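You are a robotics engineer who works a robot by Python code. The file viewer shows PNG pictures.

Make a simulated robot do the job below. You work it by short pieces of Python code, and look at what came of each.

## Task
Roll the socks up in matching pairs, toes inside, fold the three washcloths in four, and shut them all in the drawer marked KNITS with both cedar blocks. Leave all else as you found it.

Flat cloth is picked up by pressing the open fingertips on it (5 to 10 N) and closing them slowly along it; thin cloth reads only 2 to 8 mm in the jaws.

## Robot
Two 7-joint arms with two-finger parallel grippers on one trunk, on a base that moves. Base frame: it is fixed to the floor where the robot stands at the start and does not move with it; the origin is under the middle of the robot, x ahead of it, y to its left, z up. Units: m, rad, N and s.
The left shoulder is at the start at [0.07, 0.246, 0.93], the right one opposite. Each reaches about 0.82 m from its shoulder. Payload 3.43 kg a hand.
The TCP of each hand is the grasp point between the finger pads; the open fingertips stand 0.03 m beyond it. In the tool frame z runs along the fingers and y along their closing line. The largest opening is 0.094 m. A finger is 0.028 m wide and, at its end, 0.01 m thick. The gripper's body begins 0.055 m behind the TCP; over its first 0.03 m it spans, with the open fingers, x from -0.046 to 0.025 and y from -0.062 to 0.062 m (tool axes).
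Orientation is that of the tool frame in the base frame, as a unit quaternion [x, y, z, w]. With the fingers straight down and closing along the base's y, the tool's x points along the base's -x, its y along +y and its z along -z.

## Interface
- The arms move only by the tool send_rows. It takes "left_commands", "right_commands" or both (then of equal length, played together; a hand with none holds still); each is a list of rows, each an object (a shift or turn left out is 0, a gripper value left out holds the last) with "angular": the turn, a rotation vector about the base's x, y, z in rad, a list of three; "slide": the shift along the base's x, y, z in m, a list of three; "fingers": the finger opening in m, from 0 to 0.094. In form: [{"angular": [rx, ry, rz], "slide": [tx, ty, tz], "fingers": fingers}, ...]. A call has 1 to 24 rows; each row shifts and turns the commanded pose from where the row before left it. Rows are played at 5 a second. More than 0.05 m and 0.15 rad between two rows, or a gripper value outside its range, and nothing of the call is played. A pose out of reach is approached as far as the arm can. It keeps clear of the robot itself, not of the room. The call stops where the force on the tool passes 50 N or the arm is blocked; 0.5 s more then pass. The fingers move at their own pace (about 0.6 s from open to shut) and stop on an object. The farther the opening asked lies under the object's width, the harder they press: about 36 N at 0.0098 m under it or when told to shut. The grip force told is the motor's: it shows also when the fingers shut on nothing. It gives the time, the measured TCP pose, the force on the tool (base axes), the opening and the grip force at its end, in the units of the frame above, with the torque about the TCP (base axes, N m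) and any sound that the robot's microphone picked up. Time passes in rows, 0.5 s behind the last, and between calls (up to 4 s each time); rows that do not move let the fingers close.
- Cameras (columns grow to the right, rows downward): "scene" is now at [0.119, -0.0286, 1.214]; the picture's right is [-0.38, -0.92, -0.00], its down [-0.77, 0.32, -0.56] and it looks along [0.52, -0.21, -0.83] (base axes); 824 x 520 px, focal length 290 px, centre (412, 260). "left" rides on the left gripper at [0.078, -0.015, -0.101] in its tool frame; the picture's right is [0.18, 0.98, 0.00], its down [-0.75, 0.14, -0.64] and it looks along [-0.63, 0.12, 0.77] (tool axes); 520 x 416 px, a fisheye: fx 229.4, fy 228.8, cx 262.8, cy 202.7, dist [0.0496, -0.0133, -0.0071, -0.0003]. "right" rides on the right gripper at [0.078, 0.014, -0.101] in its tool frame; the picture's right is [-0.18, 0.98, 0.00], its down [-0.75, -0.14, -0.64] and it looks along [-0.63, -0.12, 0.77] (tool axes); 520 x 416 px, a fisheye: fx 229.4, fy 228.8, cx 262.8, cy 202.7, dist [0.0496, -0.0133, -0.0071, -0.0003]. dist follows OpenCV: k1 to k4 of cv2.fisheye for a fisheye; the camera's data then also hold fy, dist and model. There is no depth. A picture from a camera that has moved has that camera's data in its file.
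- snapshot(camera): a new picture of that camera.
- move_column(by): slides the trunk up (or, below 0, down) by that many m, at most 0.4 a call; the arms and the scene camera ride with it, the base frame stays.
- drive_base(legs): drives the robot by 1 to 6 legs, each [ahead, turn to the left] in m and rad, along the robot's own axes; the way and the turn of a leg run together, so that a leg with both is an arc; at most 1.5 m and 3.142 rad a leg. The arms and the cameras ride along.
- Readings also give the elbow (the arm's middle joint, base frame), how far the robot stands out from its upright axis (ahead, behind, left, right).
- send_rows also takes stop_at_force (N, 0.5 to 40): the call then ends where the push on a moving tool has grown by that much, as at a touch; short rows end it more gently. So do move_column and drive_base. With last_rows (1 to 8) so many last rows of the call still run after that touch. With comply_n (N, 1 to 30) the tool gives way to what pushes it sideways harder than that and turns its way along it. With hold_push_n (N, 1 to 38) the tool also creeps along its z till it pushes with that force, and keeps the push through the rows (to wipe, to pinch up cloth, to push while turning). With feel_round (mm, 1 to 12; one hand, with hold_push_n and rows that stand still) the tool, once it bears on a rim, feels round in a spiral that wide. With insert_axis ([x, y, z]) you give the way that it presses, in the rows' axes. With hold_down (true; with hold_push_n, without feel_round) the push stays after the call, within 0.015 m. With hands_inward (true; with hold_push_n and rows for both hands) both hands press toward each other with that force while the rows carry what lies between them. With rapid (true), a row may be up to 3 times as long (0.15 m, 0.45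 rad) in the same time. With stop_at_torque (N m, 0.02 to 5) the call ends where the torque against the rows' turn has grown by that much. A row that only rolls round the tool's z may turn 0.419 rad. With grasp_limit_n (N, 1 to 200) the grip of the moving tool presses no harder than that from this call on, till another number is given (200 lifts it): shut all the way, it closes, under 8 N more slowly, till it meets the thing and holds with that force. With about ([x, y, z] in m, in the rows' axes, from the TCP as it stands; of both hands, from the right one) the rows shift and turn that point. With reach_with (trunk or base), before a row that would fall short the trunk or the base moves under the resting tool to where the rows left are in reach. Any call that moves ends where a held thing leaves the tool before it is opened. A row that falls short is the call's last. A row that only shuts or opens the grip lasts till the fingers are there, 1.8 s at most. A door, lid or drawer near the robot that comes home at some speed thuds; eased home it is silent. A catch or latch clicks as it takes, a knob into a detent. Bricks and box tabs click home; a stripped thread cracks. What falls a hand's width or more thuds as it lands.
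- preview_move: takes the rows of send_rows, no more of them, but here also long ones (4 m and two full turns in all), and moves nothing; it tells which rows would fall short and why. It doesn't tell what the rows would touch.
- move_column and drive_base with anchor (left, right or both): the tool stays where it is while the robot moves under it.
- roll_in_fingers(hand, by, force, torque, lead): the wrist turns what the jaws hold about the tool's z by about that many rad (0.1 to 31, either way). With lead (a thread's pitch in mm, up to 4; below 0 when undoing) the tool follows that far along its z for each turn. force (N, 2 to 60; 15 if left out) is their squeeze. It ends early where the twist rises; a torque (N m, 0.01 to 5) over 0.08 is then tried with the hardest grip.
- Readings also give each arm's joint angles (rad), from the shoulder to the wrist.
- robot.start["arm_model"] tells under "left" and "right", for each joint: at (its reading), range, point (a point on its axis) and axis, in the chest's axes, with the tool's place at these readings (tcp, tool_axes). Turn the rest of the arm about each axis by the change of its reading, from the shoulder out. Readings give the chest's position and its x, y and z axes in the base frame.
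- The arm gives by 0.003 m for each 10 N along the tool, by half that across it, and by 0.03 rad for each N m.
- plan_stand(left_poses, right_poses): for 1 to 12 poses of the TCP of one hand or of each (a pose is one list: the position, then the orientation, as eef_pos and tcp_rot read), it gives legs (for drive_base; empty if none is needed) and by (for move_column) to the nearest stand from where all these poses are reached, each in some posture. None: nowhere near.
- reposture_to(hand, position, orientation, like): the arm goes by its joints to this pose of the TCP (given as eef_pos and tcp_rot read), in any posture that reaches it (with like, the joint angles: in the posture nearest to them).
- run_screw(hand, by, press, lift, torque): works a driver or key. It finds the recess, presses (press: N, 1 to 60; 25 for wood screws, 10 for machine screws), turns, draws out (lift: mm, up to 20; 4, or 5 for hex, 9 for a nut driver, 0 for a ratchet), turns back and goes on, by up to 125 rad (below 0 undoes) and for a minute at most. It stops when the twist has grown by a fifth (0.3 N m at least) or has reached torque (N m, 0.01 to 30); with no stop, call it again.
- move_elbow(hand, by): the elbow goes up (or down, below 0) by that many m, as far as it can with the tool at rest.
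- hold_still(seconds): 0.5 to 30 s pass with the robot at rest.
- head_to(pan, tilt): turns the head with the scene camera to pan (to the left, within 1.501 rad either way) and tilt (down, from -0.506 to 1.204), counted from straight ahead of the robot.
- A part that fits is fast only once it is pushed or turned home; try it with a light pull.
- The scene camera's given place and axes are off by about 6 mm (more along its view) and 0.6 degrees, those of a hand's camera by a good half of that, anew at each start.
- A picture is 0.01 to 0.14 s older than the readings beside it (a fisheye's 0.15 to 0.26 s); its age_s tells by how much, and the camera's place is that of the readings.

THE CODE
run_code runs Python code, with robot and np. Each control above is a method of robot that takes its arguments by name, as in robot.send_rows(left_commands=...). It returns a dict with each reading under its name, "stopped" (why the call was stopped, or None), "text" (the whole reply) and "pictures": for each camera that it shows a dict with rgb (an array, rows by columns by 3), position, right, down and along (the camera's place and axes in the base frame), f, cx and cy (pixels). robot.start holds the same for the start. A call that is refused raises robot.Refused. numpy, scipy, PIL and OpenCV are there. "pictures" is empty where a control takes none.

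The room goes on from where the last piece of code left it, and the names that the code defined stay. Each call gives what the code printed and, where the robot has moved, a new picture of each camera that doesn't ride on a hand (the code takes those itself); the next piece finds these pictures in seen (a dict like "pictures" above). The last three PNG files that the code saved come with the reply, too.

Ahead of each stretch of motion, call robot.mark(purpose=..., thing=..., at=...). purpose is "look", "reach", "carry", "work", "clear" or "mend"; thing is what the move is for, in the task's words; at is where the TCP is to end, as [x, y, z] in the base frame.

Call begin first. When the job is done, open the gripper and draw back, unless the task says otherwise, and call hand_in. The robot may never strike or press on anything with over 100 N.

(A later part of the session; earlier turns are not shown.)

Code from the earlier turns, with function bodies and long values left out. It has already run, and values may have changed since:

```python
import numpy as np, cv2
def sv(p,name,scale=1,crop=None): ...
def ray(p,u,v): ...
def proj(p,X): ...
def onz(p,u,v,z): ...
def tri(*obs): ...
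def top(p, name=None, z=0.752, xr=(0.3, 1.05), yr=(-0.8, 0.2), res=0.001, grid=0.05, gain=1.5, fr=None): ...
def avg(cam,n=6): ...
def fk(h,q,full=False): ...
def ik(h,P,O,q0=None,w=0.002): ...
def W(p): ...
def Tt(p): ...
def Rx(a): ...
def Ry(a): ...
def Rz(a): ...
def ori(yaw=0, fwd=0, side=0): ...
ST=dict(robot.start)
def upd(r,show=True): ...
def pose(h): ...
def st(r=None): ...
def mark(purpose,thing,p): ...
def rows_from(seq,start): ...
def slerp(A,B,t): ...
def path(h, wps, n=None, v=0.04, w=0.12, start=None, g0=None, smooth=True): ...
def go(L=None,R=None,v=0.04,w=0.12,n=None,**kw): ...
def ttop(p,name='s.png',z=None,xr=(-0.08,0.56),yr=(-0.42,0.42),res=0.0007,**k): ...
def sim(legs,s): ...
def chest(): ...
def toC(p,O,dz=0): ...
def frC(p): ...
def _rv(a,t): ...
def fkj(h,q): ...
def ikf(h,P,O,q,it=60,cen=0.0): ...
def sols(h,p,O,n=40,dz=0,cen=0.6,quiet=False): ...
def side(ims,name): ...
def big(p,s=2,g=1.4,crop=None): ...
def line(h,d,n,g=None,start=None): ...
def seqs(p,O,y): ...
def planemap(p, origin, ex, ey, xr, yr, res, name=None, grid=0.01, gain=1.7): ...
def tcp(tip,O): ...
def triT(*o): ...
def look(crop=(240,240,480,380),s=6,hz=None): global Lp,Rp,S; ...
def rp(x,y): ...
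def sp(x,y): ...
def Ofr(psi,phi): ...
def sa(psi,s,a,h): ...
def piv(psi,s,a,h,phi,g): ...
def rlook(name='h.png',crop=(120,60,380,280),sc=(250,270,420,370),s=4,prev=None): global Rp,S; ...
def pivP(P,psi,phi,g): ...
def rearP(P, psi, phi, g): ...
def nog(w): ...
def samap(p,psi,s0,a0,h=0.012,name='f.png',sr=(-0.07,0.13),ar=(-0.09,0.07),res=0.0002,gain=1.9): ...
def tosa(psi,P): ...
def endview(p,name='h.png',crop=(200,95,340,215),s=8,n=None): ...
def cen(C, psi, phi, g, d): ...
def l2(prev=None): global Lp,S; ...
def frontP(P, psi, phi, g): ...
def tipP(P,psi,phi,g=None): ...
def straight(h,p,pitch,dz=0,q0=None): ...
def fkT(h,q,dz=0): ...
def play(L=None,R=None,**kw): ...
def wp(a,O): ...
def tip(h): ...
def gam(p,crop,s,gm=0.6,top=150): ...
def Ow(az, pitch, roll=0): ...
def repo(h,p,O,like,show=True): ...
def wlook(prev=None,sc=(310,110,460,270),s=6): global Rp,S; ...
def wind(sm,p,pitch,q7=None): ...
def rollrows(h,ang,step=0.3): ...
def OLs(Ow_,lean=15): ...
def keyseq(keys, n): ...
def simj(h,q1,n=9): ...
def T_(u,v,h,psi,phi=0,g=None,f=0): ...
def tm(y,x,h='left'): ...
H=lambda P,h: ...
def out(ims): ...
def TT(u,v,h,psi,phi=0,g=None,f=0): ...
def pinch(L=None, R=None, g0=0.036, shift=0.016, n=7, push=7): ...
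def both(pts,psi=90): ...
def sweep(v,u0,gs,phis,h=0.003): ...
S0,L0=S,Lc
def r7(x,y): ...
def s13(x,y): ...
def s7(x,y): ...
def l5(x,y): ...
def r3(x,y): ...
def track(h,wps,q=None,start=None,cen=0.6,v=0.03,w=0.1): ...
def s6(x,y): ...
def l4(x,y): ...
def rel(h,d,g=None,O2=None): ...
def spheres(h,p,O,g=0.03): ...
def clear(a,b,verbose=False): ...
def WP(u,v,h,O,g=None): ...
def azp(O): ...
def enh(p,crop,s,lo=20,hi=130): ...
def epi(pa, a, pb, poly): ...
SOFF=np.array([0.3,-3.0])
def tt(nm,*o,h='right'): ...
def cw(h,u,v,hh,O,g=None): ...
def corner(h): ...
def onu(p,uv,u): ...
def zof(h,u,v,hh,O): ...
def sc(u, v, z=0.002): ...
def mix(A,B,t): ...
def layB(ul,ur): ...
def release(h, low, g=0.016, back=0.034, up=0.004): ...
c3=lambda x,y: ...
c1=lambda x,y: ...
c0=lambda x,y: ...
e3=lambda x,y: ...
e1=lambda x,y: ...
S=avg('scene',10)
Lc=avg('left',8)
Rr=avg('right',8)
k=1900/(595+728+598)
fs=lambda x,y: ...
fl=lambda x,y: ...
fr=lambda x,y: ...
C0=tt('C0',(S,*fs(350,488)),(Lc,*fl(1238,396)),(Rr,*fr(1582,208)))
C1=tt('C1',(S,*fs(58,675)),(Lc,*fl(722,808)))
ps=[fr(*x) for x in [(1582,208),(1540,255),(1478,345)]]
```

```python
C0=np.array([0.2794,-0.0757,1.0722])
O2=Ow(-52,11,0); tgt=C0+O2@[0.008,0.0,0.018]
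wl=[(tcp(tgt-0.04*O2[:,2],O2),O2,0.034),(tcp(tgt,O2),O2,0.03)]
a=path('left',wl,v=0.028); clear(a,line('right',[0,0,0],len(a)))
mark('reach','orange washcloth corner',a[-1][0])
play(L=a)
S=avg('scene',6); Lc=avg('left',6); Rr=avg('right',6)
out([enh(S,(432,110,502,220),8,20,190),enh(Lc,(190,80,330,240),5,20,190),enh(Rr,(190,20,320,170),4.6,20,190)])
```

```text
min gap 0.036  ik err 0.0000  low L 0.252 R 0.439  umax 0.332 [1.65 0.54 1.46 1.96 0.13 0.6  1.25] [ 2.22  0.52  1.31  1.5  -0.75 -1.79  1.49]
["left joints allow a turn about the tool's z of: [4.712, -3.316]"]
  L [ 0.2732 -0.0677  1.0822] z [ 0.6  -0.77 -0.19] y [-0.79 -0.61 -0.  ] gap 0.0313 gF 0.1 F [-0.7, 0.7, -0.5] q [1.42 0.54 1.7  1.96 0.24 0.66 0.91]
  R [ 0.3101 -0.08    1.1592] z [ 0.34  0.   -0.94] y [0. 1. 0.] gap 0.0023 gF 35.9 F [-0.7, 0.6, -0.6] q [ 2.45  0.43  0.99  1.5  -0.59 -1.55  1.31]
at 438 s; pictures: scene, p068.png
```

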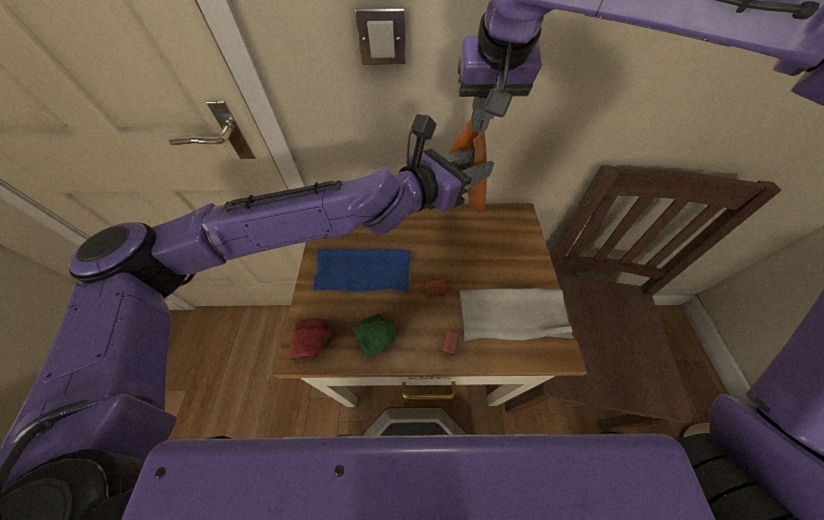

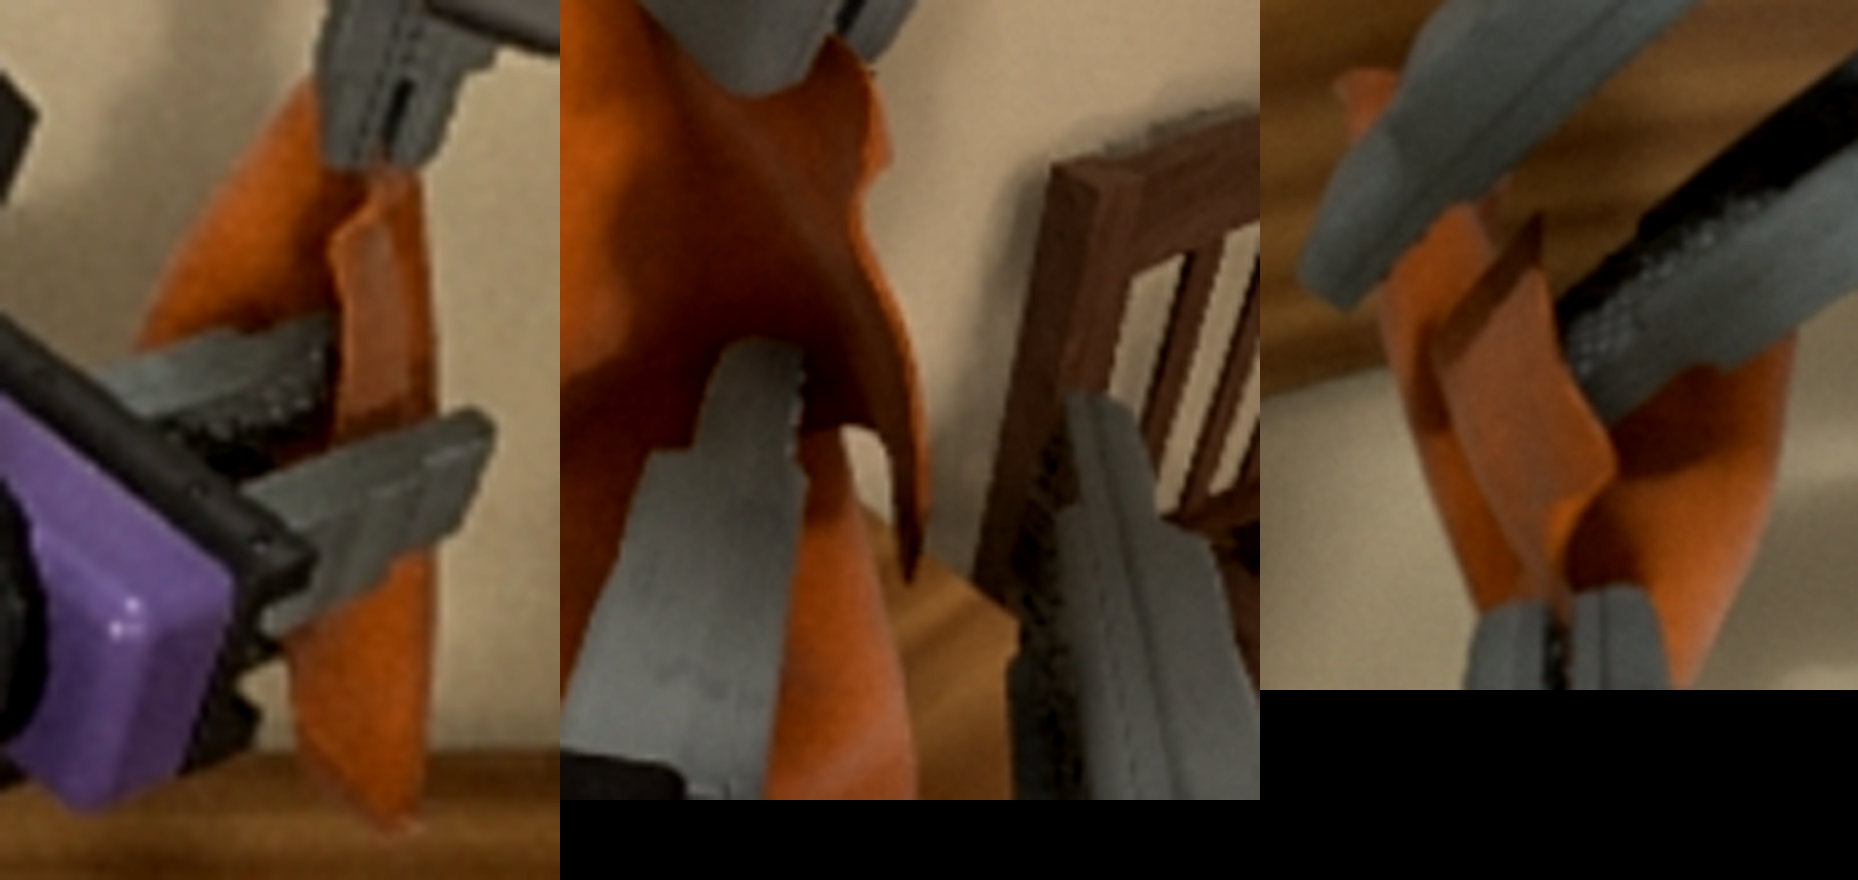

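```python
p,O=pose('left'); play(L=[(p,O,0.0)])
k=1; X,e=triT((Lc,190+(908-560)/5-.5,80+583/5-.5),(Rr,190+(1541-1260)/4.6-.5,20+210/4.6-.5)); CL=pose('left')[1].T@(X-tip('left')); print(CL,e); CL[1]=0
wl=[WP(0.275,-0.03,0.36,Ow(-82,22)),WP(0.275,-0.005,0.40,Ow(-90,60,-30)),TT(0.28,0.0,0.41,165,0)]
wr=[TT(0.32,-0.15,0.39,5,0,0.045,f=25),TT(0.27,-0.2,0.32,35,0,0.04,f=55),TT(0.21,-0.13,0.20,66,0,0.036,f=88)]
a=path('left',wl,w=0.13); b=path('right',wr,n=len(a),g0=0.04); a=path('left',wl,n=len(b),w=0.13); print(len(a),len(b)); clear(a,b,True); play(L=a,R=b,preview=True)
```

```text
["left joints allow a turn about the tool's z of: [4.712, -3.316]"]
  L [ 0.2738 -0.0677  1.0821] z [ 0.6  -0.77 -0.19] y [-0.79 -0.62  0.  ] gap 0.002 gF 36.1 F [-0.5, 1.1, 0.1] q [1.41 0.54 1.7  1.96 0.24 0.66 0.91]
  R [ 0.3102 -0.0803  1.1588] z [ 0.34  0.   -0.94] y [0. 1. 0.] gap 0.0023 gF 36.2 F [-0.6, 0.1, -1.1] q [ 2.45  0.43  0.99  1.5  -0.59 -1.55  1.31]
[-0.01245107  0.00069196 -0.01685224] [0.0006, 0.0006]
19 19
[[0.036 0.071 0.    0.296 0.442 0.331]
 [0.048 0.093 0.    0.31  0.45  0.332]
 [0.07  0.122 0.    0.325 0.446 0.331]
 [0.079 0.133 0.    0.34  0.424 0.327]
 [0.094 0.149 0.    0.356 0.404 0.333]
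 [0.102 0.157 0.    0.371 0.386 0.332]
 [0.113 0.168 0.    0.386 0.369 0.332]
 [0.126 0.181 0.    0.401 0.351 0.333]
 [0.142 0.195 0.    0.415 0.33  0.337]
 [0.159 0.21  0.    0.429 0.31  0.347]
 [0.171 0.22  0.    0.443 0.286 0.357]
 [0.175 0.221 0.    0.449 0.26  0.362]
 [0.179 0.224 0.011 0.454 0.233 0.367]
 [0.187 0.229 0.036 0.46  0.207 0.372]
 [0.196 0.235 0.071 0.465 0.181 0.378]
 [0.206 0.244 0.108 0.47  0.155 0.383]
 [0.219 0.253 0.145 0.475 0.129 0.388]
 [0.232 0.264 0.182 0.48  0.103 0.393]
 [0.237 0.27  0.2   0.482 0.091 0.395]]
min gap 0.036  ik err 0.2000  low L 0.296 R 0.091  umax 0.395 [ 2.66 -0.4  -0.14  0.94  1.24 -1.97  3.  ] [ 1.67  1.46  0.97  2.09  0.57 -0.7  -2.15]
left hand would fall short: row 14, 15, 16, 17, 18, 19 (row 14: the arm would meet the robot's body; short by 0.002 m and 0.122 rad; the last pose is in reach with the trunk moved by 0.05 m; with reach_with the robot looks for a place from which the rows are in reach)
at 439 s; pictures: scene
```

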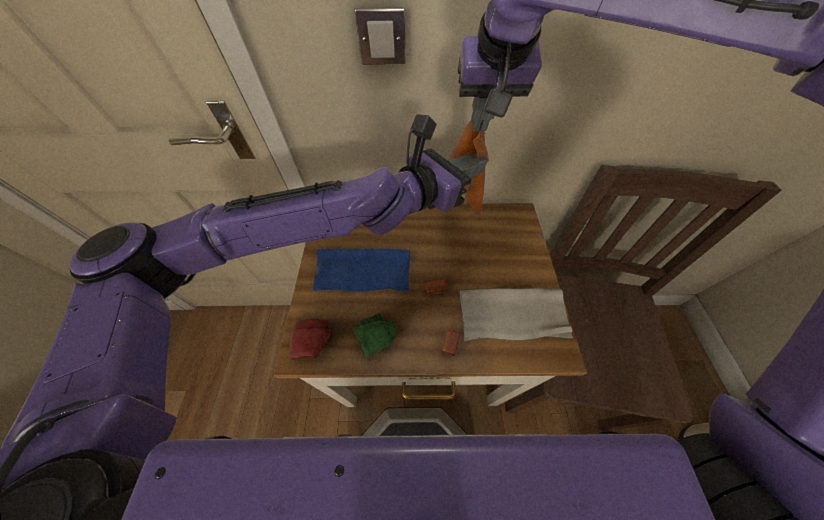

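```python
print(Tt(ST['left_elbow']))
for mid in [Ow(-50,45,0),Ow(-45,50,-20)]:
  for vv in (0.02,0.05):
    wl=[WP(0.268,-0.025,0.365,mid),TT(0.28,vv,0.41,165,0)]
    a=path('left',wl,w=0.12); b=path('right',wr,n=len(a),g0=0.04); a=path('left',wl,n=len(b),w=0.12); print(len(a),len(b)); clear(a,b); play(L=a,R=b,preview=True)
```

```text
[0.07520819 0.40304339 1.091     ]
16 16
min gap 0.038  ik err 0.0000  low L 0.298 R 0.091  umax 0.395 [ 2.25 -0.03  1.22  0.83  1.52  2.23 -0.23] [ 1.68  1.46  0.96  2.09  0.58 -0.7  -2.16]
every row is in reach
16 16
min gap 0.038  ik err 0.0000  low L 0.298 R 0.091  umax 0.395 [ 2.28  0.07  1.2   0.95  1.54  2.19 -0.21] [ 1.68  1.46  0.96  2.09  0.58 -0.7  -2.16]
every row is in reach
16 16
min gap 0.039  ik err 0.0000  low L 0.295 R 0.091  umax 0.395 [ 2.25 -0.03  1.21  0.83  1.52  2.23 -0.23] [ 1.68  1.46  0.96  2.09  0.58 -0.7  -2.16]
every row is in reach
16 16
min gap 0.039  ik err 0.0000  low L 0.295 R 0.091  umax 0.395 [ 2.28  0.07  1.2   0.95  1.54  2.19 -0.21] [ 1.68  1.46  0.96  2.09  0.58 -0.7  -2.16]
every row is in reach
at 440 s; pictures: scene
```

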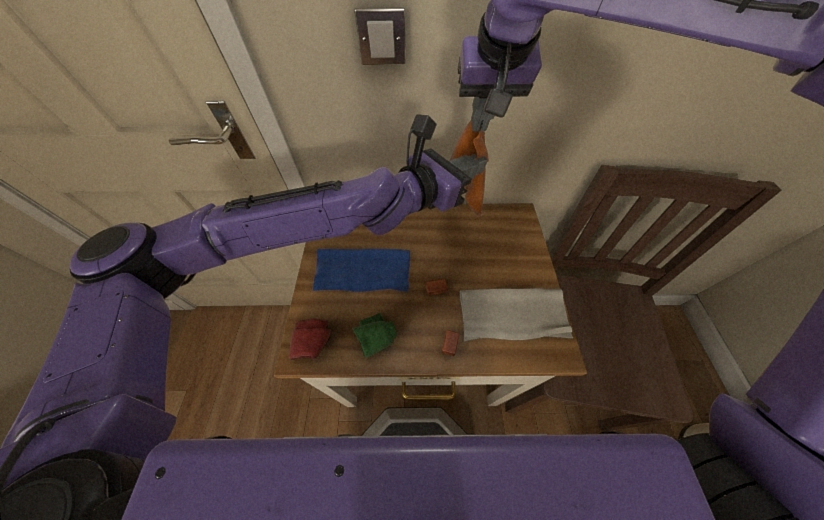

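```python
wl=[WP(0.268,-0.025,0.365,Ow(-48,47,-10)),TT(0.28,0.03,0.41,165,0)]
p,O=pose('right'); b=path('right',wr,n=17,g0=0.032); a=path('left',wl,n=17,w=0.12)
b=[(p,O,0.03)]+b; a=line('left',[0,0,0],1)+a
mark('work','orange washcloth: hang it from its corner',a[-1][0])
play(L=a,R=b)
```

```text
["left joints allow a turn about the tool's z of: [2.793, -3.316]", "right joints allow a turn about the tool's z of: [5.411, -0.698]"]
  L [0.2796 0.0296 1.2008] z [-0.  0. -1.] y [-0.26 -0.97 -0.  ] gap 0.002 gF 36.2 F [-0.8, 0.0, -0.4] q [ 2.23  0.01  1.27  0.87  1.44  2.25 -0.23]
  R [ 0.1983 -0.1575  0.9625] z [ 0.4   0.91 -0.03] y [-0.92  0.4  -0.  ] gap 0.0351 gF 0.0 F [-0.3, 1.0, -1.0] q [ 2.13  1.38  0.46  2.09  0.78 -0.76 -2.28]
at 444 s; pictures: scene
```

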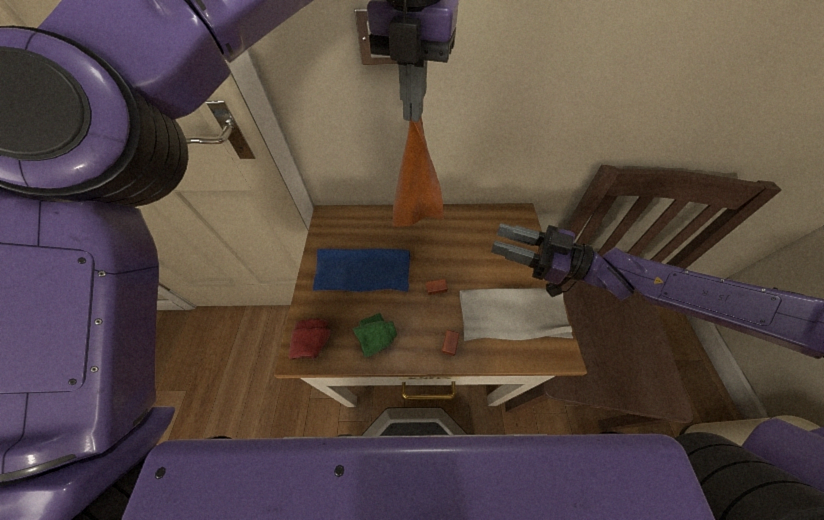

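```python
for _ in range(6): robot.snapshot(camera='scene')
S=avg('scene',6); Lc=avg('left',4); Rr=avg('right',6)
out([gam(S,(365,100,465,260),5.5,0.75,200),gam(Rr,(170,0,390,240),3.6,0.7,170),gam(Lc,(190,40,330,200),3.5,0.75,200)])
```

```text
at 448 s; pictures: p069.png
```

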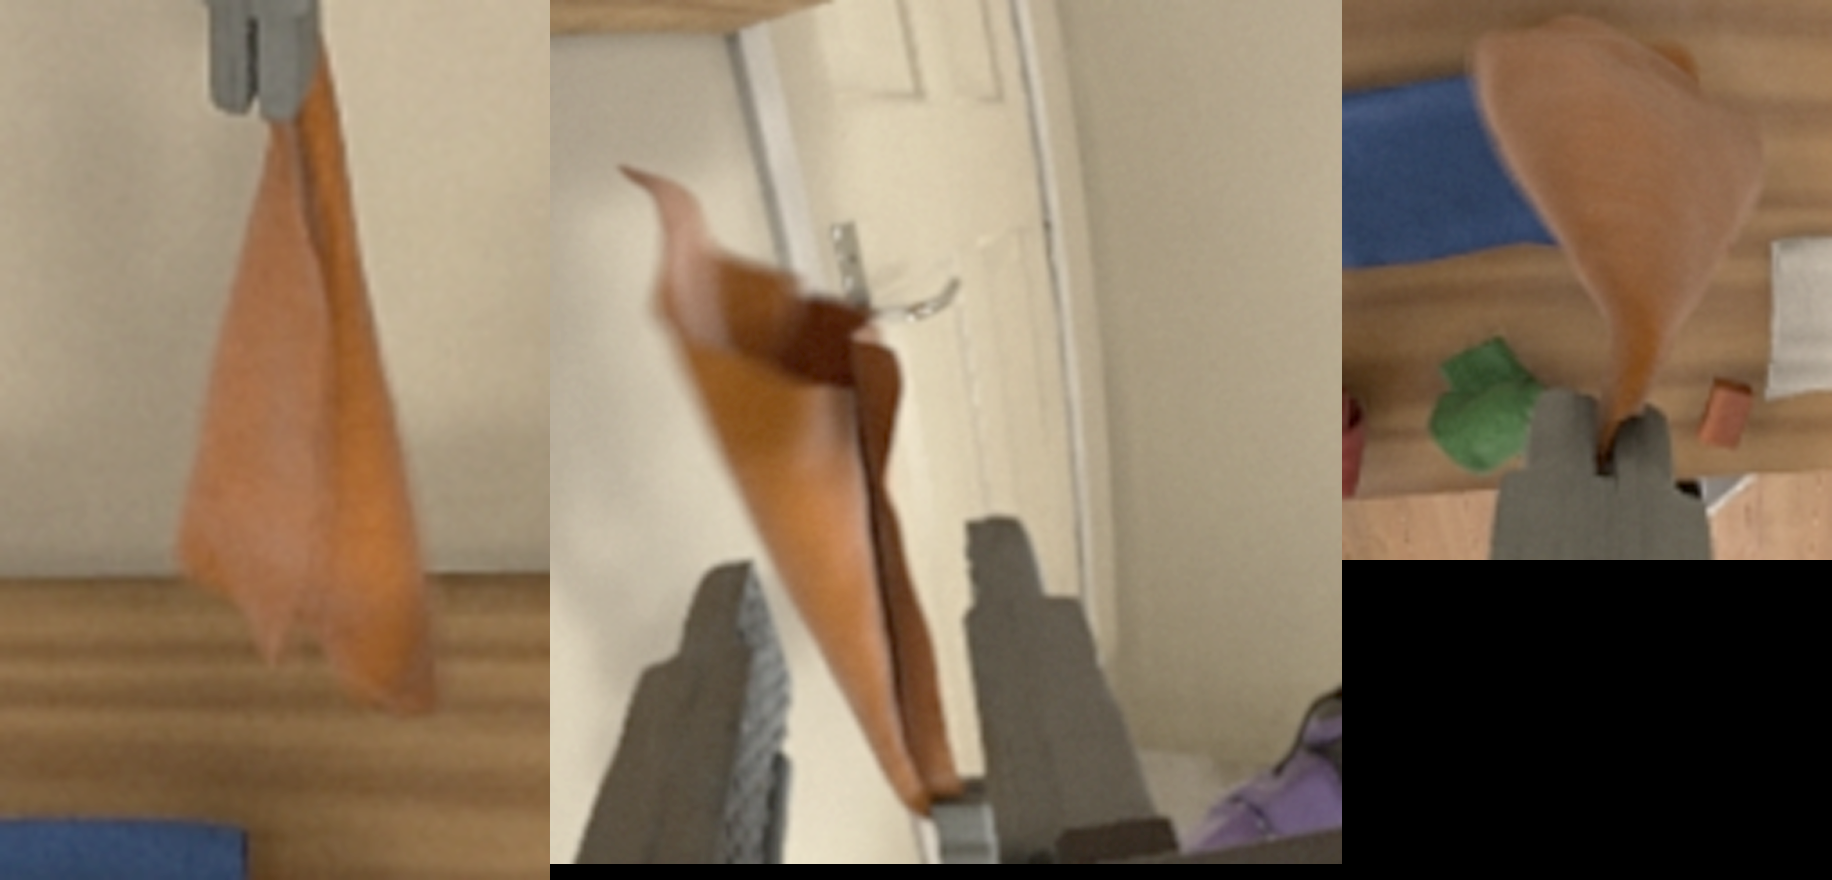

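```python
S=avg('scene',14); Rr=avg('right',12)
out([enh(S,(390,165,450,240),12,30,170),enh(Rr,(220,65,290,165),9,15,150)])
```

```text
at 449 s; pictures: p070.png
```

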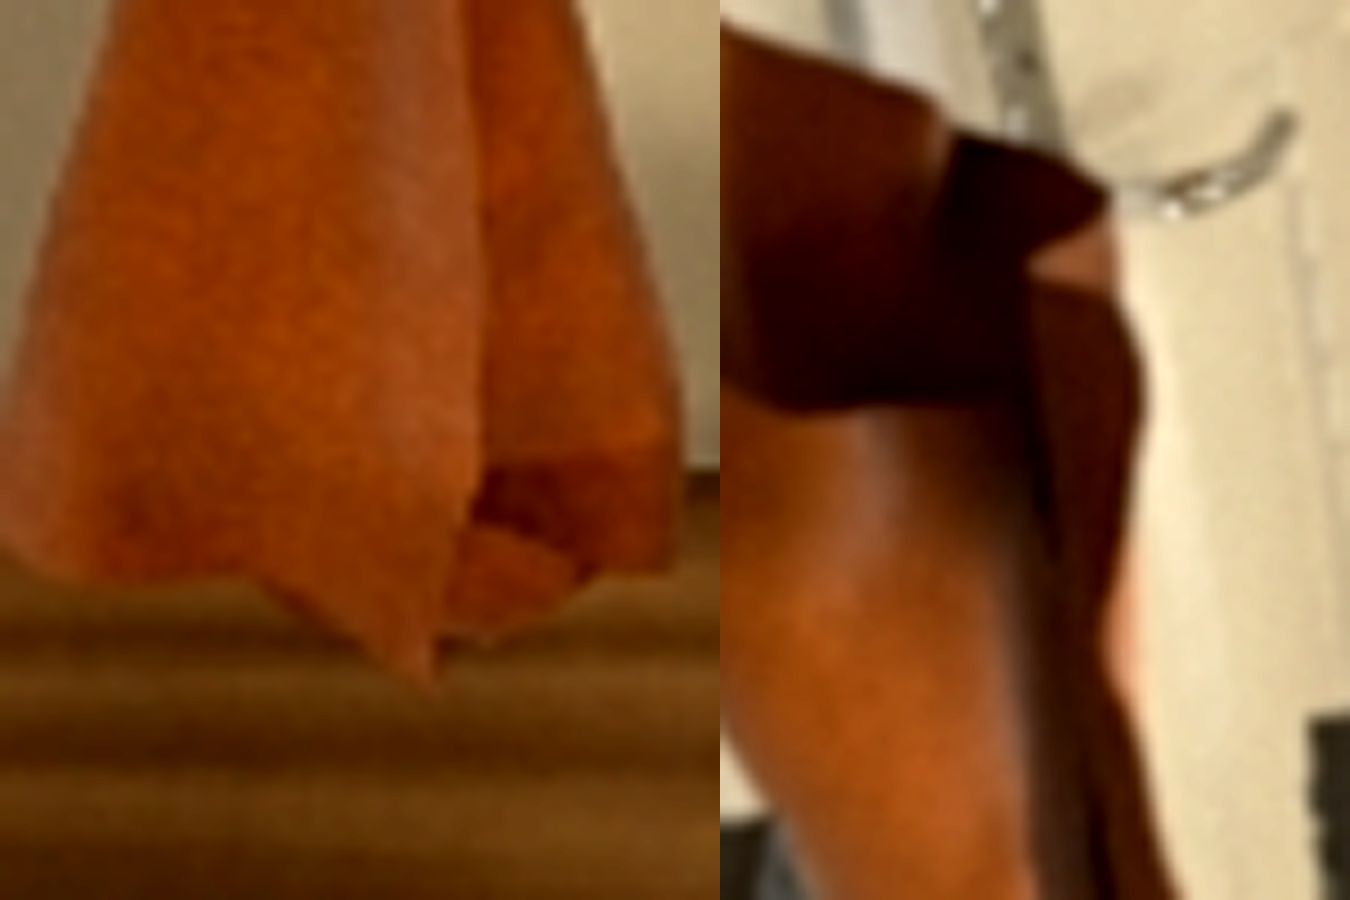

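```python
fs=lambda x,y:(390+x/12-.5+SOFF[0],165+y/12-.5+SOFF[1]); fr=lambda x,y:(220+(x-720)/9-.5,65+y/9-.5)
G=corner('left')
J=tt('J',(S,*fs(437,693)),(Rr,*fr(1105,285)))
tt('J alt',(S,*fs(437,693)),(Rr,*fr(1030,272)))
tt('low kink',(S,*fs(245,575)),(Rr,*fr(1030,272)))
tt('left flute',(S,*fs(60,578)),(Rr,*fr(1110,195)))
ps=[fs(*x) for x in [(437,693),(440,610),(470,520),(485,400),(485,280),(470,100)]]
for a_ in [(1135,335),(1143,400),(1130,520),(1105,640),(1140,760)]: X,e,i=epi(Rr,fr(*a_),S,ps); print('up',a_,(X-J).round(3),e,round(i,1))
ps=[fs(*x) for x in [(470,520),(575,560),(600,575),(675,570)]]
for a_ in [(990,405),(880,405),(790,412),(720,380)]: X,e,i=epi(Rr,fr(*a_),S,ps); print('K low',a_,(X-J).round(3),e,round(i,1))
```

```text
J [0.267  0.0033 0.9443] [0.0005, 0.0005] dist 0.245 tool [0.013 0.002 0.145]
J alt [0.2743 0.0016 0.9393] [0.0031, 0.0031] dist 0.250 tool [ 0.018 -0.005  0.147]
low kink [0.2938 0.0362 0.9474] [0.0022, 0.0022] dist 0.242 tool [ 0.009 -0.009  0.186]
left flute [0.2955 0.0699 0.9436] [0.0012, 0.0012] dist 0.248 tool [0.012 0.003 0.218]
up (1135, 335) [-0.002  0.     0.007] 0.0001 0.2
up (1143, 400) [-0.002  0.001  0.017] 0.0001 0.7
up (1130, 520) [ 0.002 -0.002  0.033] 0.0001 1.7
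up (1105, 640) [ 0.009 -0.005  0.05 ] 0.0001 2.6
up (1140, 760) [ 0.007 -0.005  0.069] 0.0001 3.2
K low (990, 405) [ 0.021 -0.004  0.017] 0.0026 0.0
K low (880, 405) [ 0.024 -0.023  0.008] 0.0 0.9
K low (790, 412) [ 0.025 -0.041  0.003] 0.0 2.9
K low (720, 380) [ 0.032 -0.044 -0.004] 0.0004 3.0
at 449 s; pictures: none, as the robot has not moved
```

```python
O2=ori(53,90,0); Jt=J+O2[:,1]*0.003
tgt=Jt+O2@[-0.008,0,0.018]
b=path('right',[(tcp(tgt-0.045*O2[:,2],O2),O2,0.022)],v=0.03)
clear(line('left',[0,0,0],len(b)),b)
mark('reach','orange washcloth: second corner',tcp(tgt,O2))
play(R=b)
S=avg('scene',8); Rr=avg('right',8)
out([enh(S,(395,185,475,255),11,30,170),enh(Rr,(205,110,325,215),8,10,130)])
```

```text
min gap 0.208  ik err 0.0000  low L 0.481 R 0.077  umax 0.395 [ 2.27 -0.    1.2   0.87  1.54  2.21 -0.23] [ 0.37  1.    2.31  2.15 -0.05 -0.01 -2.17]
["right joints allow a turn about the tool's z of: [6.283, -3.665]"]
  L [0.2799 0.0295 1.2007] z [-0.  0. -1.] y [-0.26 -0.96 -0.  ] gap 0.002 gF 35.9 F [-0.6, -0.3, 0.0] q [ 2.24  0.01  1.26  0.87  1.46  2.25 -0.23]
  R [ 0.2298 -0.0413  0.9521] z [ 0.61  0.8  -0.  ] y [-0.8   0.61  0.  ] gap 0.0223 gF 0.1 F [-0.3, 0.6, -1.4] q [ 0.36  1.    2.32  2.16  0.57  0.   -2.79]
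at 452 s; pictures: scene, p071.png
```

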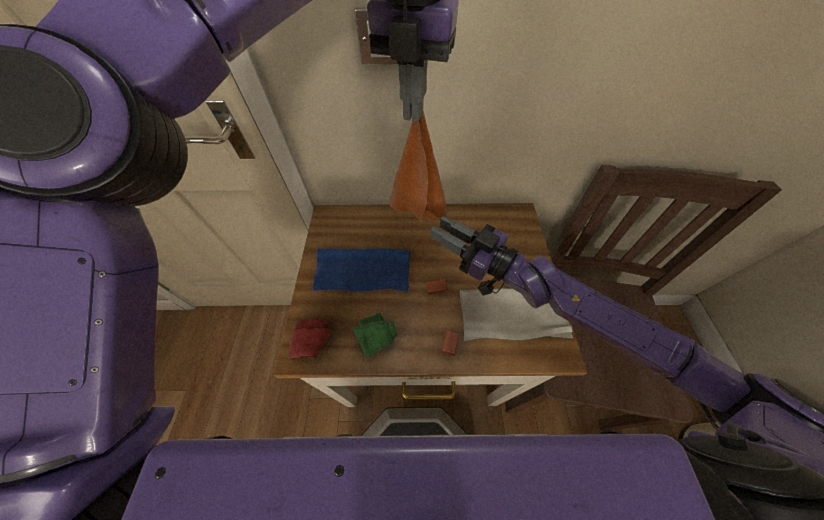

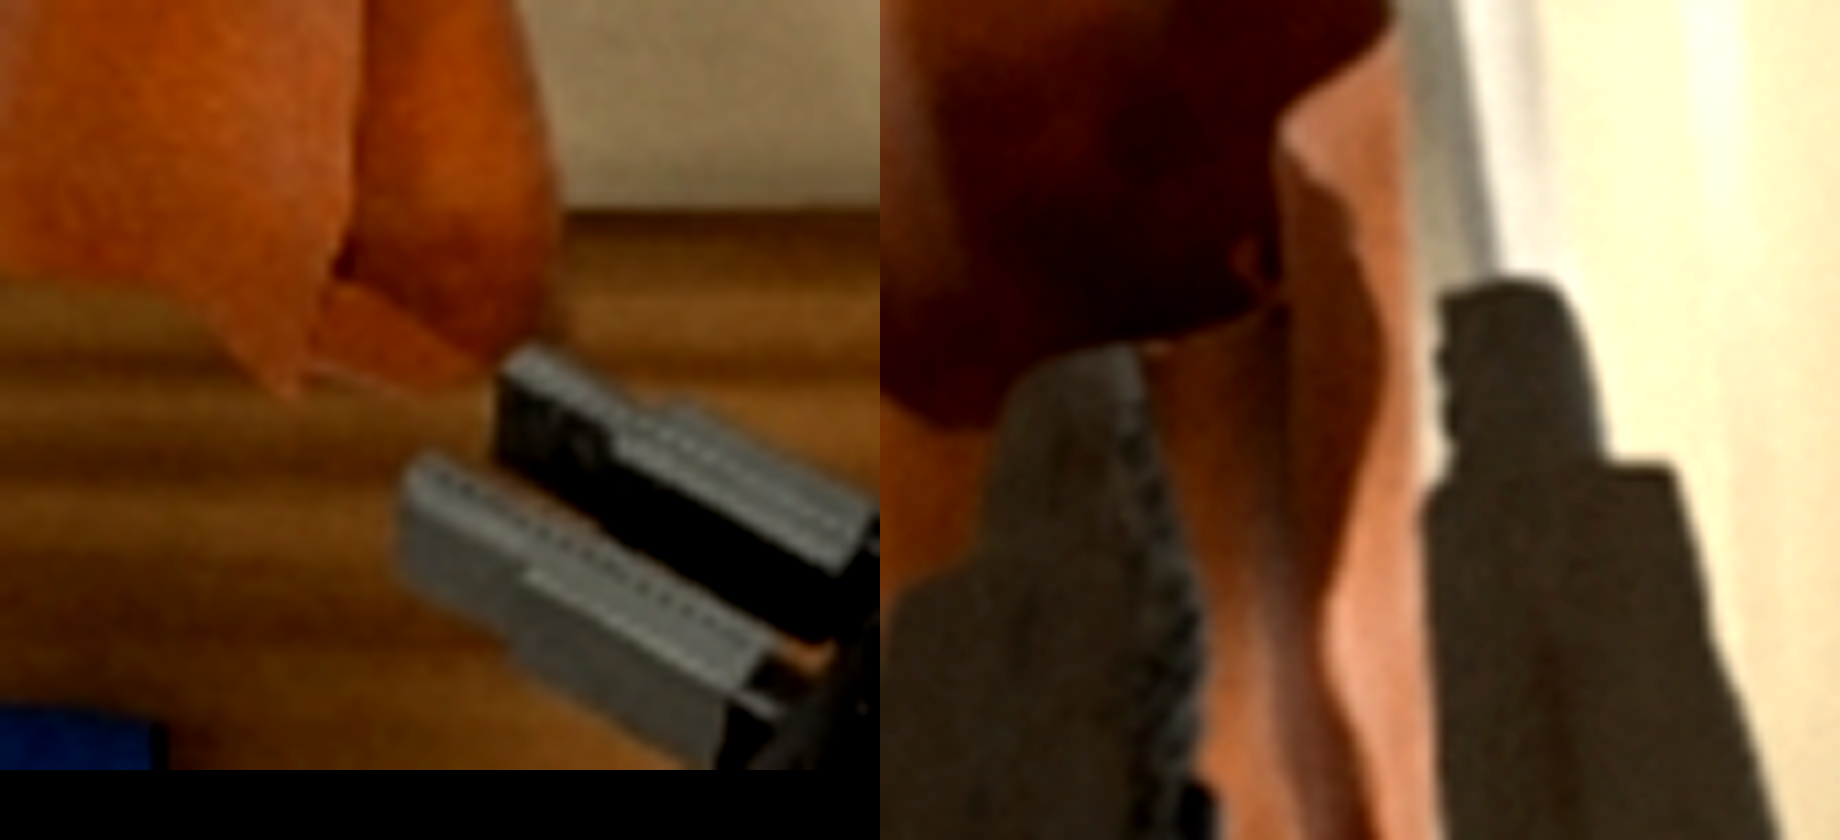

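```python
S=avg('scene',8); Rr=avg('right',8)
out([enh(S,(395,185,475,255),11,30,170),enh(Rr,(205,110,325,215),8,10,130)])
fs=lambda x,y:(395+x/11-.5+SOFF[0],185+y/11-.5+SOFF[1]); fr=lambda x,y:(205+(x-880)/8-.5,110+y/8-.5)
J=tt('J',(S,*fs(293,397)),(Rr,*fr(1342,205)))
tt('kink',(S,*fs(175,295)),(Rr,*fr(1280,130)))
ps=[fs(*x) for x in [(293,397),(315,320),(348,240),(360,100)]]
for a_ in [(1382,340),(1360,480),(1322,620)]: X,e,i=epi(Rr,fr(*a_),S,ps); print('up',a_,(pose('right')[1].T@(X-tip('right'))).round(3),e,round(i,1))
print(Tt(ST['right_elbow']))
```

```text
J [0.2698 0.0136 0.9451] [0.0001, 0.0001] dist 0.243 tool [0.007 0.001 0.038]
kink [0.2949 0.0353 0.9474] [0.0011, 0.0011] dist 0.242 tool [ 0.004 -0.005  0.07 ]
up (1382, 340) [-0.007  0.003  0.035] 0.0001 0.5
up (1360, 480) [-0.022 -0.002  0.033] 0.0001 1.3
up (1322, 620) [-0.04  -0.01   0.034] 0.0001 2.3
[-0.10620589 -0.4440817   0.971     ]
at 452 s; pictures: p072.png
```

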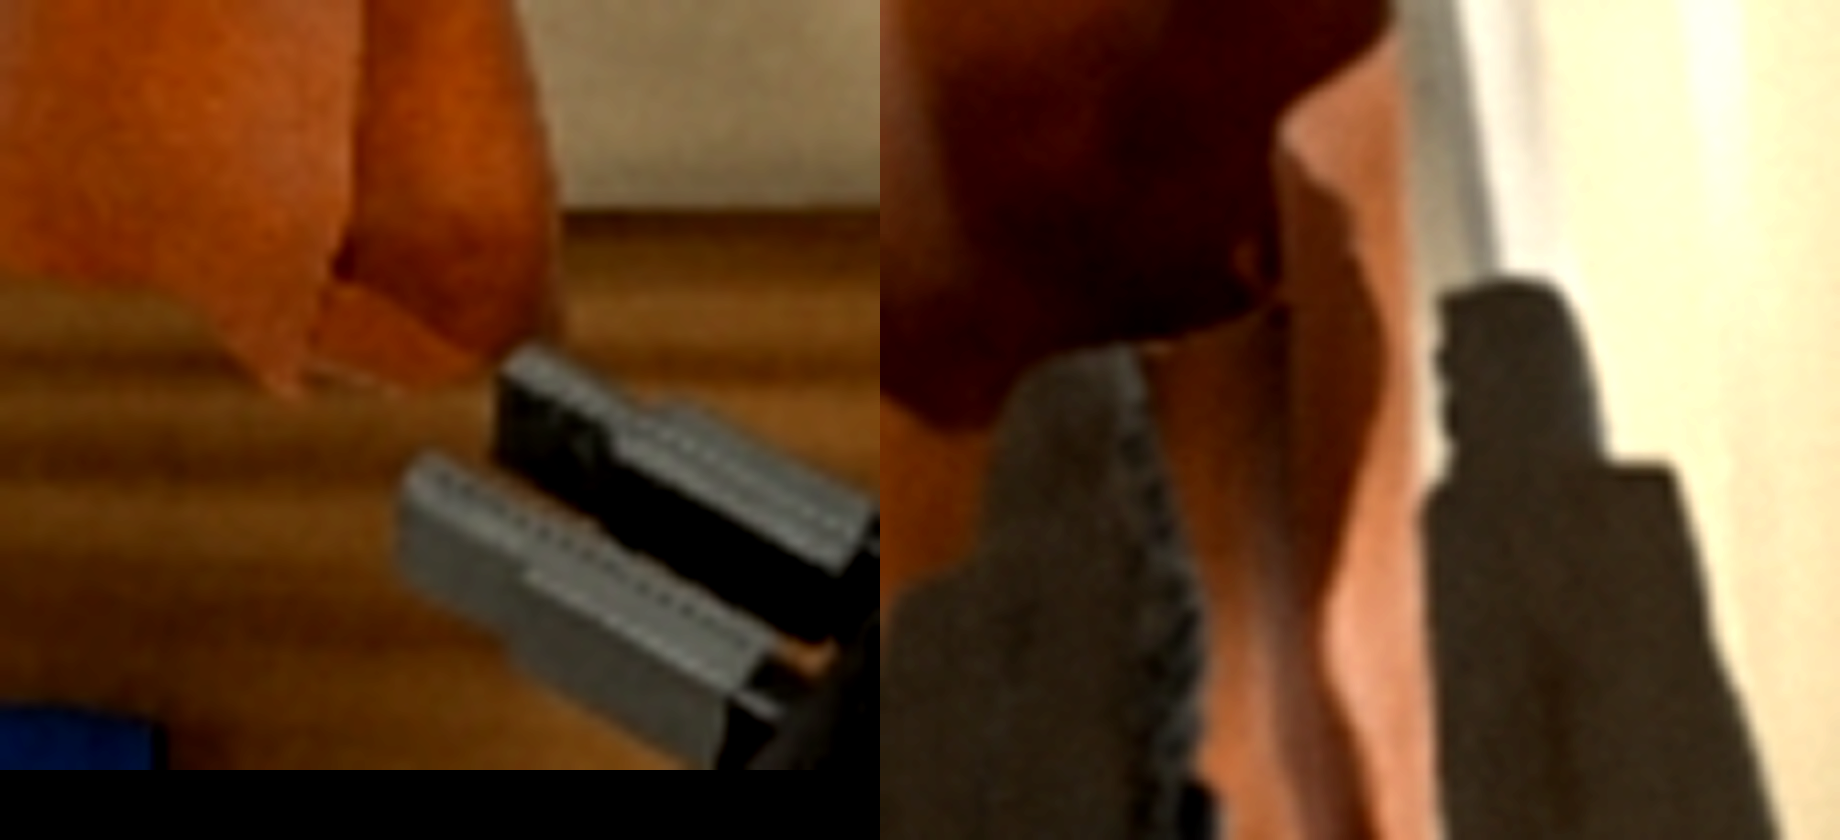

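```python
b=path('right',[rel('right',[-0.001,0.002,0.055],0.024)],v=0.016)
play(R=b)
S=avg('scene',4); Rr=avg('right',4)
out([enh(S,(385,180,465,250),11,30,170),enh(Rr,(205,110,325,215),8,5,110)])
```

```text
["right joints allow a turn about the tool's z of: [6.283, -2.094]"]
  L [0.2799 0.0297 1.2007] z [-0.  0. -1.] y [-0.26 -0.96 -0.  ] gap 0.002 gF 36.4 F [-0.5, -0.1, 0.2] q [ 2.24  0.01  1.26  0.87  1.46  2.25 -0.24]
  R [0.2613 0.0051 0.9532] z [ 0.6  0.8 -0. ] y [-0.8  0.6  0. ] gap 0.0223 gF 0.1 F [0.4, 1.1, -1.0] q [ 0.54  0.83  2.18  2.03  0.22  0.09 -2.51]
at 455 s; pictures: scene, p073.png
```

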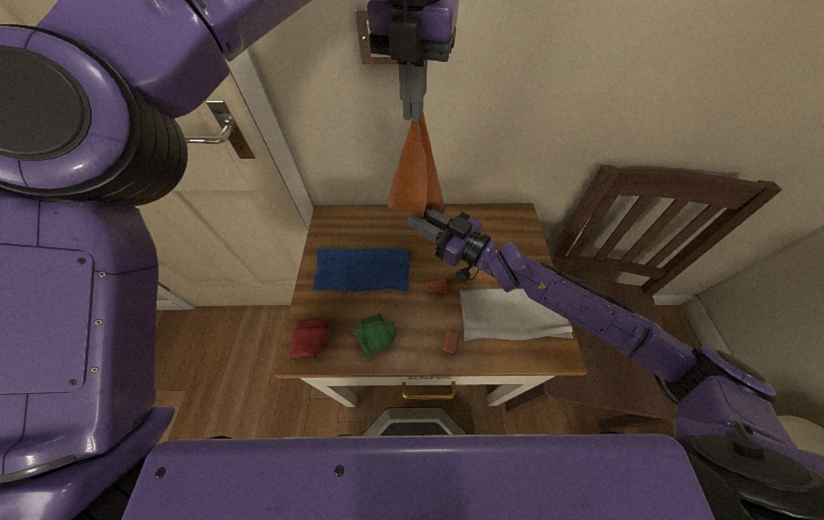

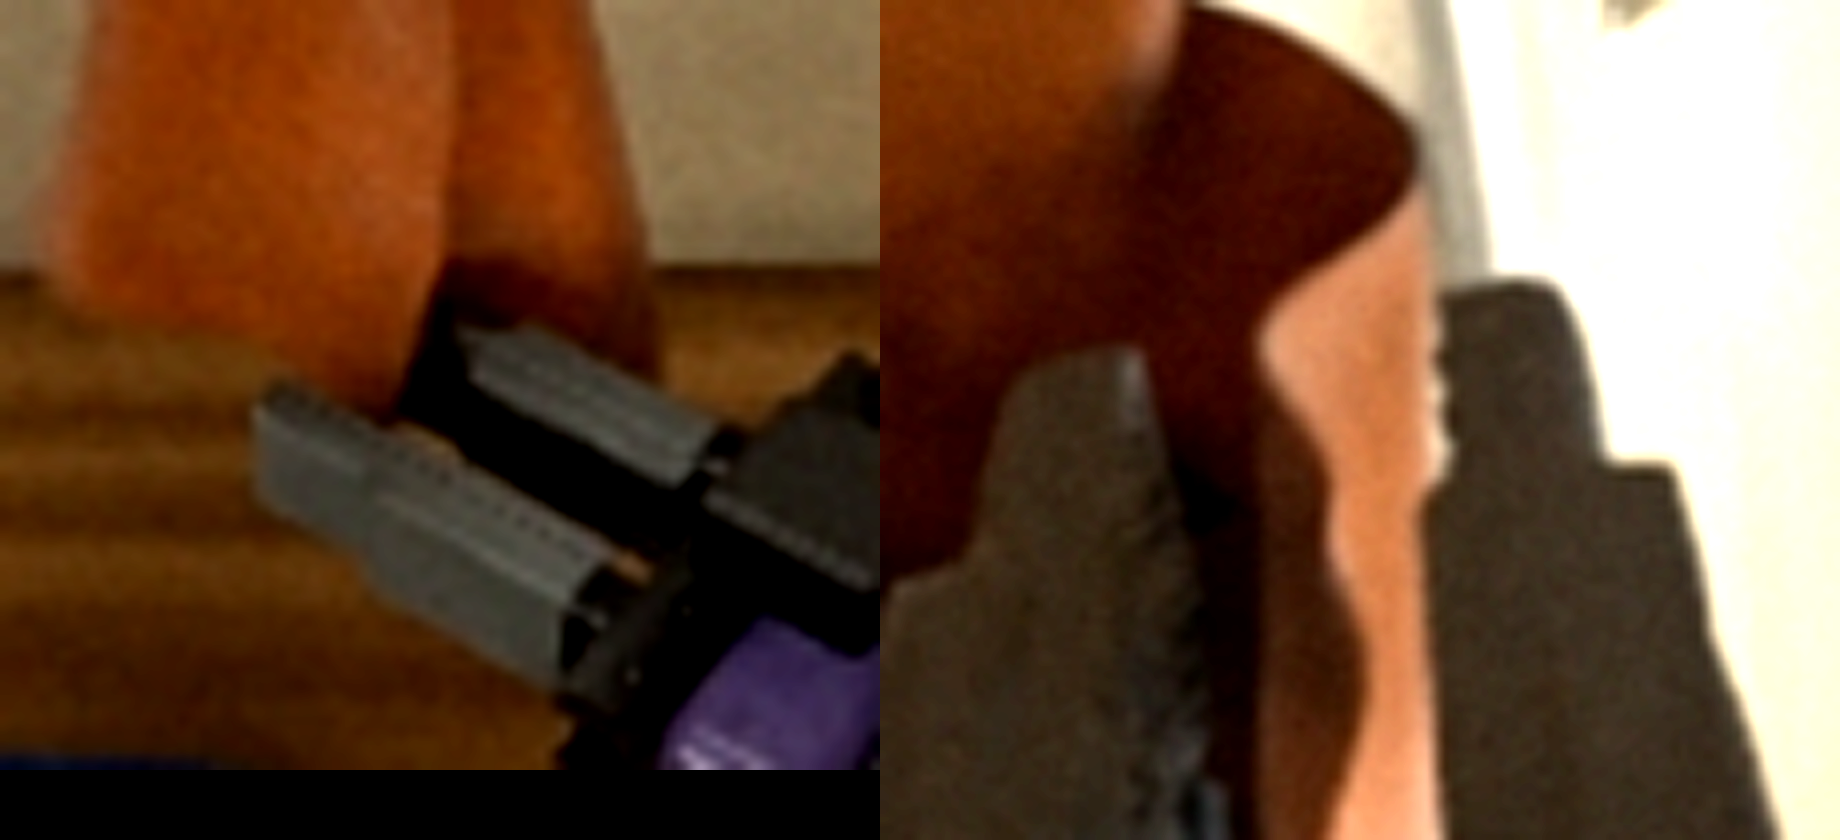

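```python
p,O=pose('right'); play(R=[(p,O,0.0)])
Rr2=avg('right',3)
print('chair top',triT((S,604,167),(L0 if False else Lc,0,0)) if False else '')
for z in (0.85,0.9,0.95,1.0): print(z,Tt(onz(S,604,167,z)).round(3),Tt(onz(S,779,185,z)).round(3))
print(Tt(onz(S,560,262,0.46)).round(3))
CR=np.array([0.008,0,-0.018]); print(CL)
wl=[cw('left',0.26,0.0,0.40,ori(215,25)),cw('left',0.225,-0.078,0.305,ori(270,60))]
wr=[cw('right',0.245,-0.14,0.30,ori(75,60)),cw('right',0.225,-0.312,0.30,ori(90,0))]
b=path('right',wr,w=0.125); a=path('left',wl,n=len(b)); b=path('right',wr,n=len(a)); print(len(a),len(b)); r=clear(a,b,True); play(L=a,R=b,preview=True)
out([enh(Rr2,(205,110,325,215),6,5,110),gam(Lc,(0,0,520,416),2,0.8,220)])
```

```text
["right joints allow a turn about the tool's z of: [6.283, -2.094]"]
  L [0.28   0.0296 1.2006] z [-0.  0. -1.] y [-0.26 -0.96 -0.  ] gap 0.002 gF 36.0 F [-0.5, -0.1, -0.2] q [ 2.24  0.01  1.26  0.87  1.46  2.25 -0.24]
  R [0.2614 0.0046 0.9528] z [ 0.61  0.8  -0.  ] y [-0.8   0.61  0.  ] gap 0.002 gF 35.9 F [0.3, 1.0, -1.1] q [ 0.54  0.83  2.18  2.03  0.22  0.09 -2.51]
chair top 
0.85 [ 0.542 -0.521  0.85 ] [ 0.468 -0.976  0.85 ]
0.9 [ 0.482 -0.472  0.9  ] [ 0.414 -0.886  0.9  ]
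0.95 [ 0.422 -0.422  0.95 ] [ 0.36  -0.795  0.95 ]
1.0 [ 0.361 -0.372  1.   ] [ 0.307 -0.705  1.   ]
[ 0.464 -0.54   0.46 ]
[-0.01245107  0.         -0.01685224]
19 19
[[0.18  0.219 0.    0.479 0.091 0.398]
 [0.165 0.201 0.    0.475 0.118 0.402]
 [0.154 0.186 0.    0.47  0.145 0.406]
 [0.143 0.175 0.    0.465 0.173 0.407]
 [0.134 0.168 0.    0.459 0.201 0.408]
 [0.13  0.165 0.    0.454 0.23  0.406]
 [0.132 0.167 0.    0.449 0.258 0.404]
 [0.14  0.175 0.    0.444 0.275 0.399]
 [0.148 0.183 0.    0.439 0.288 0.393]
 [0.15  0.184 0.    0.421 0.301 0.384]
 [0.152 0.186 0.    0.402 0.314 0.376]
 [0.156 0.189 0.    0.382 0.326 0.368]
 [0.16  0.192 0.    0.362 0.339 0.357]
 [0.165 0.197 0.    0.342 0.35  0.345]
 [0.171 0.202 0.    0.322 0.352 0.333]
 [0.178 0.208 0.    0.302 0.353 0.325]
 [0.182 0.215 0.    0.282 0.354 0.315]
 [0.185 0.222 0.    0.263 0.354 0.304]
 [0.187 0.226 0.    0.254 0.354 0.298]]
min gap 0.130  ik err 0.0000  low L 0.254 R 0.091  umax 0.408 [1.61 0.55 1.61 1.74 1.93 0.78 2.32] [ 2.24  1.14  1.15  1.77 -0.55 -2.11 -0.26]
every row is in reach
at 456 s; pictures: scene, p074.png
```

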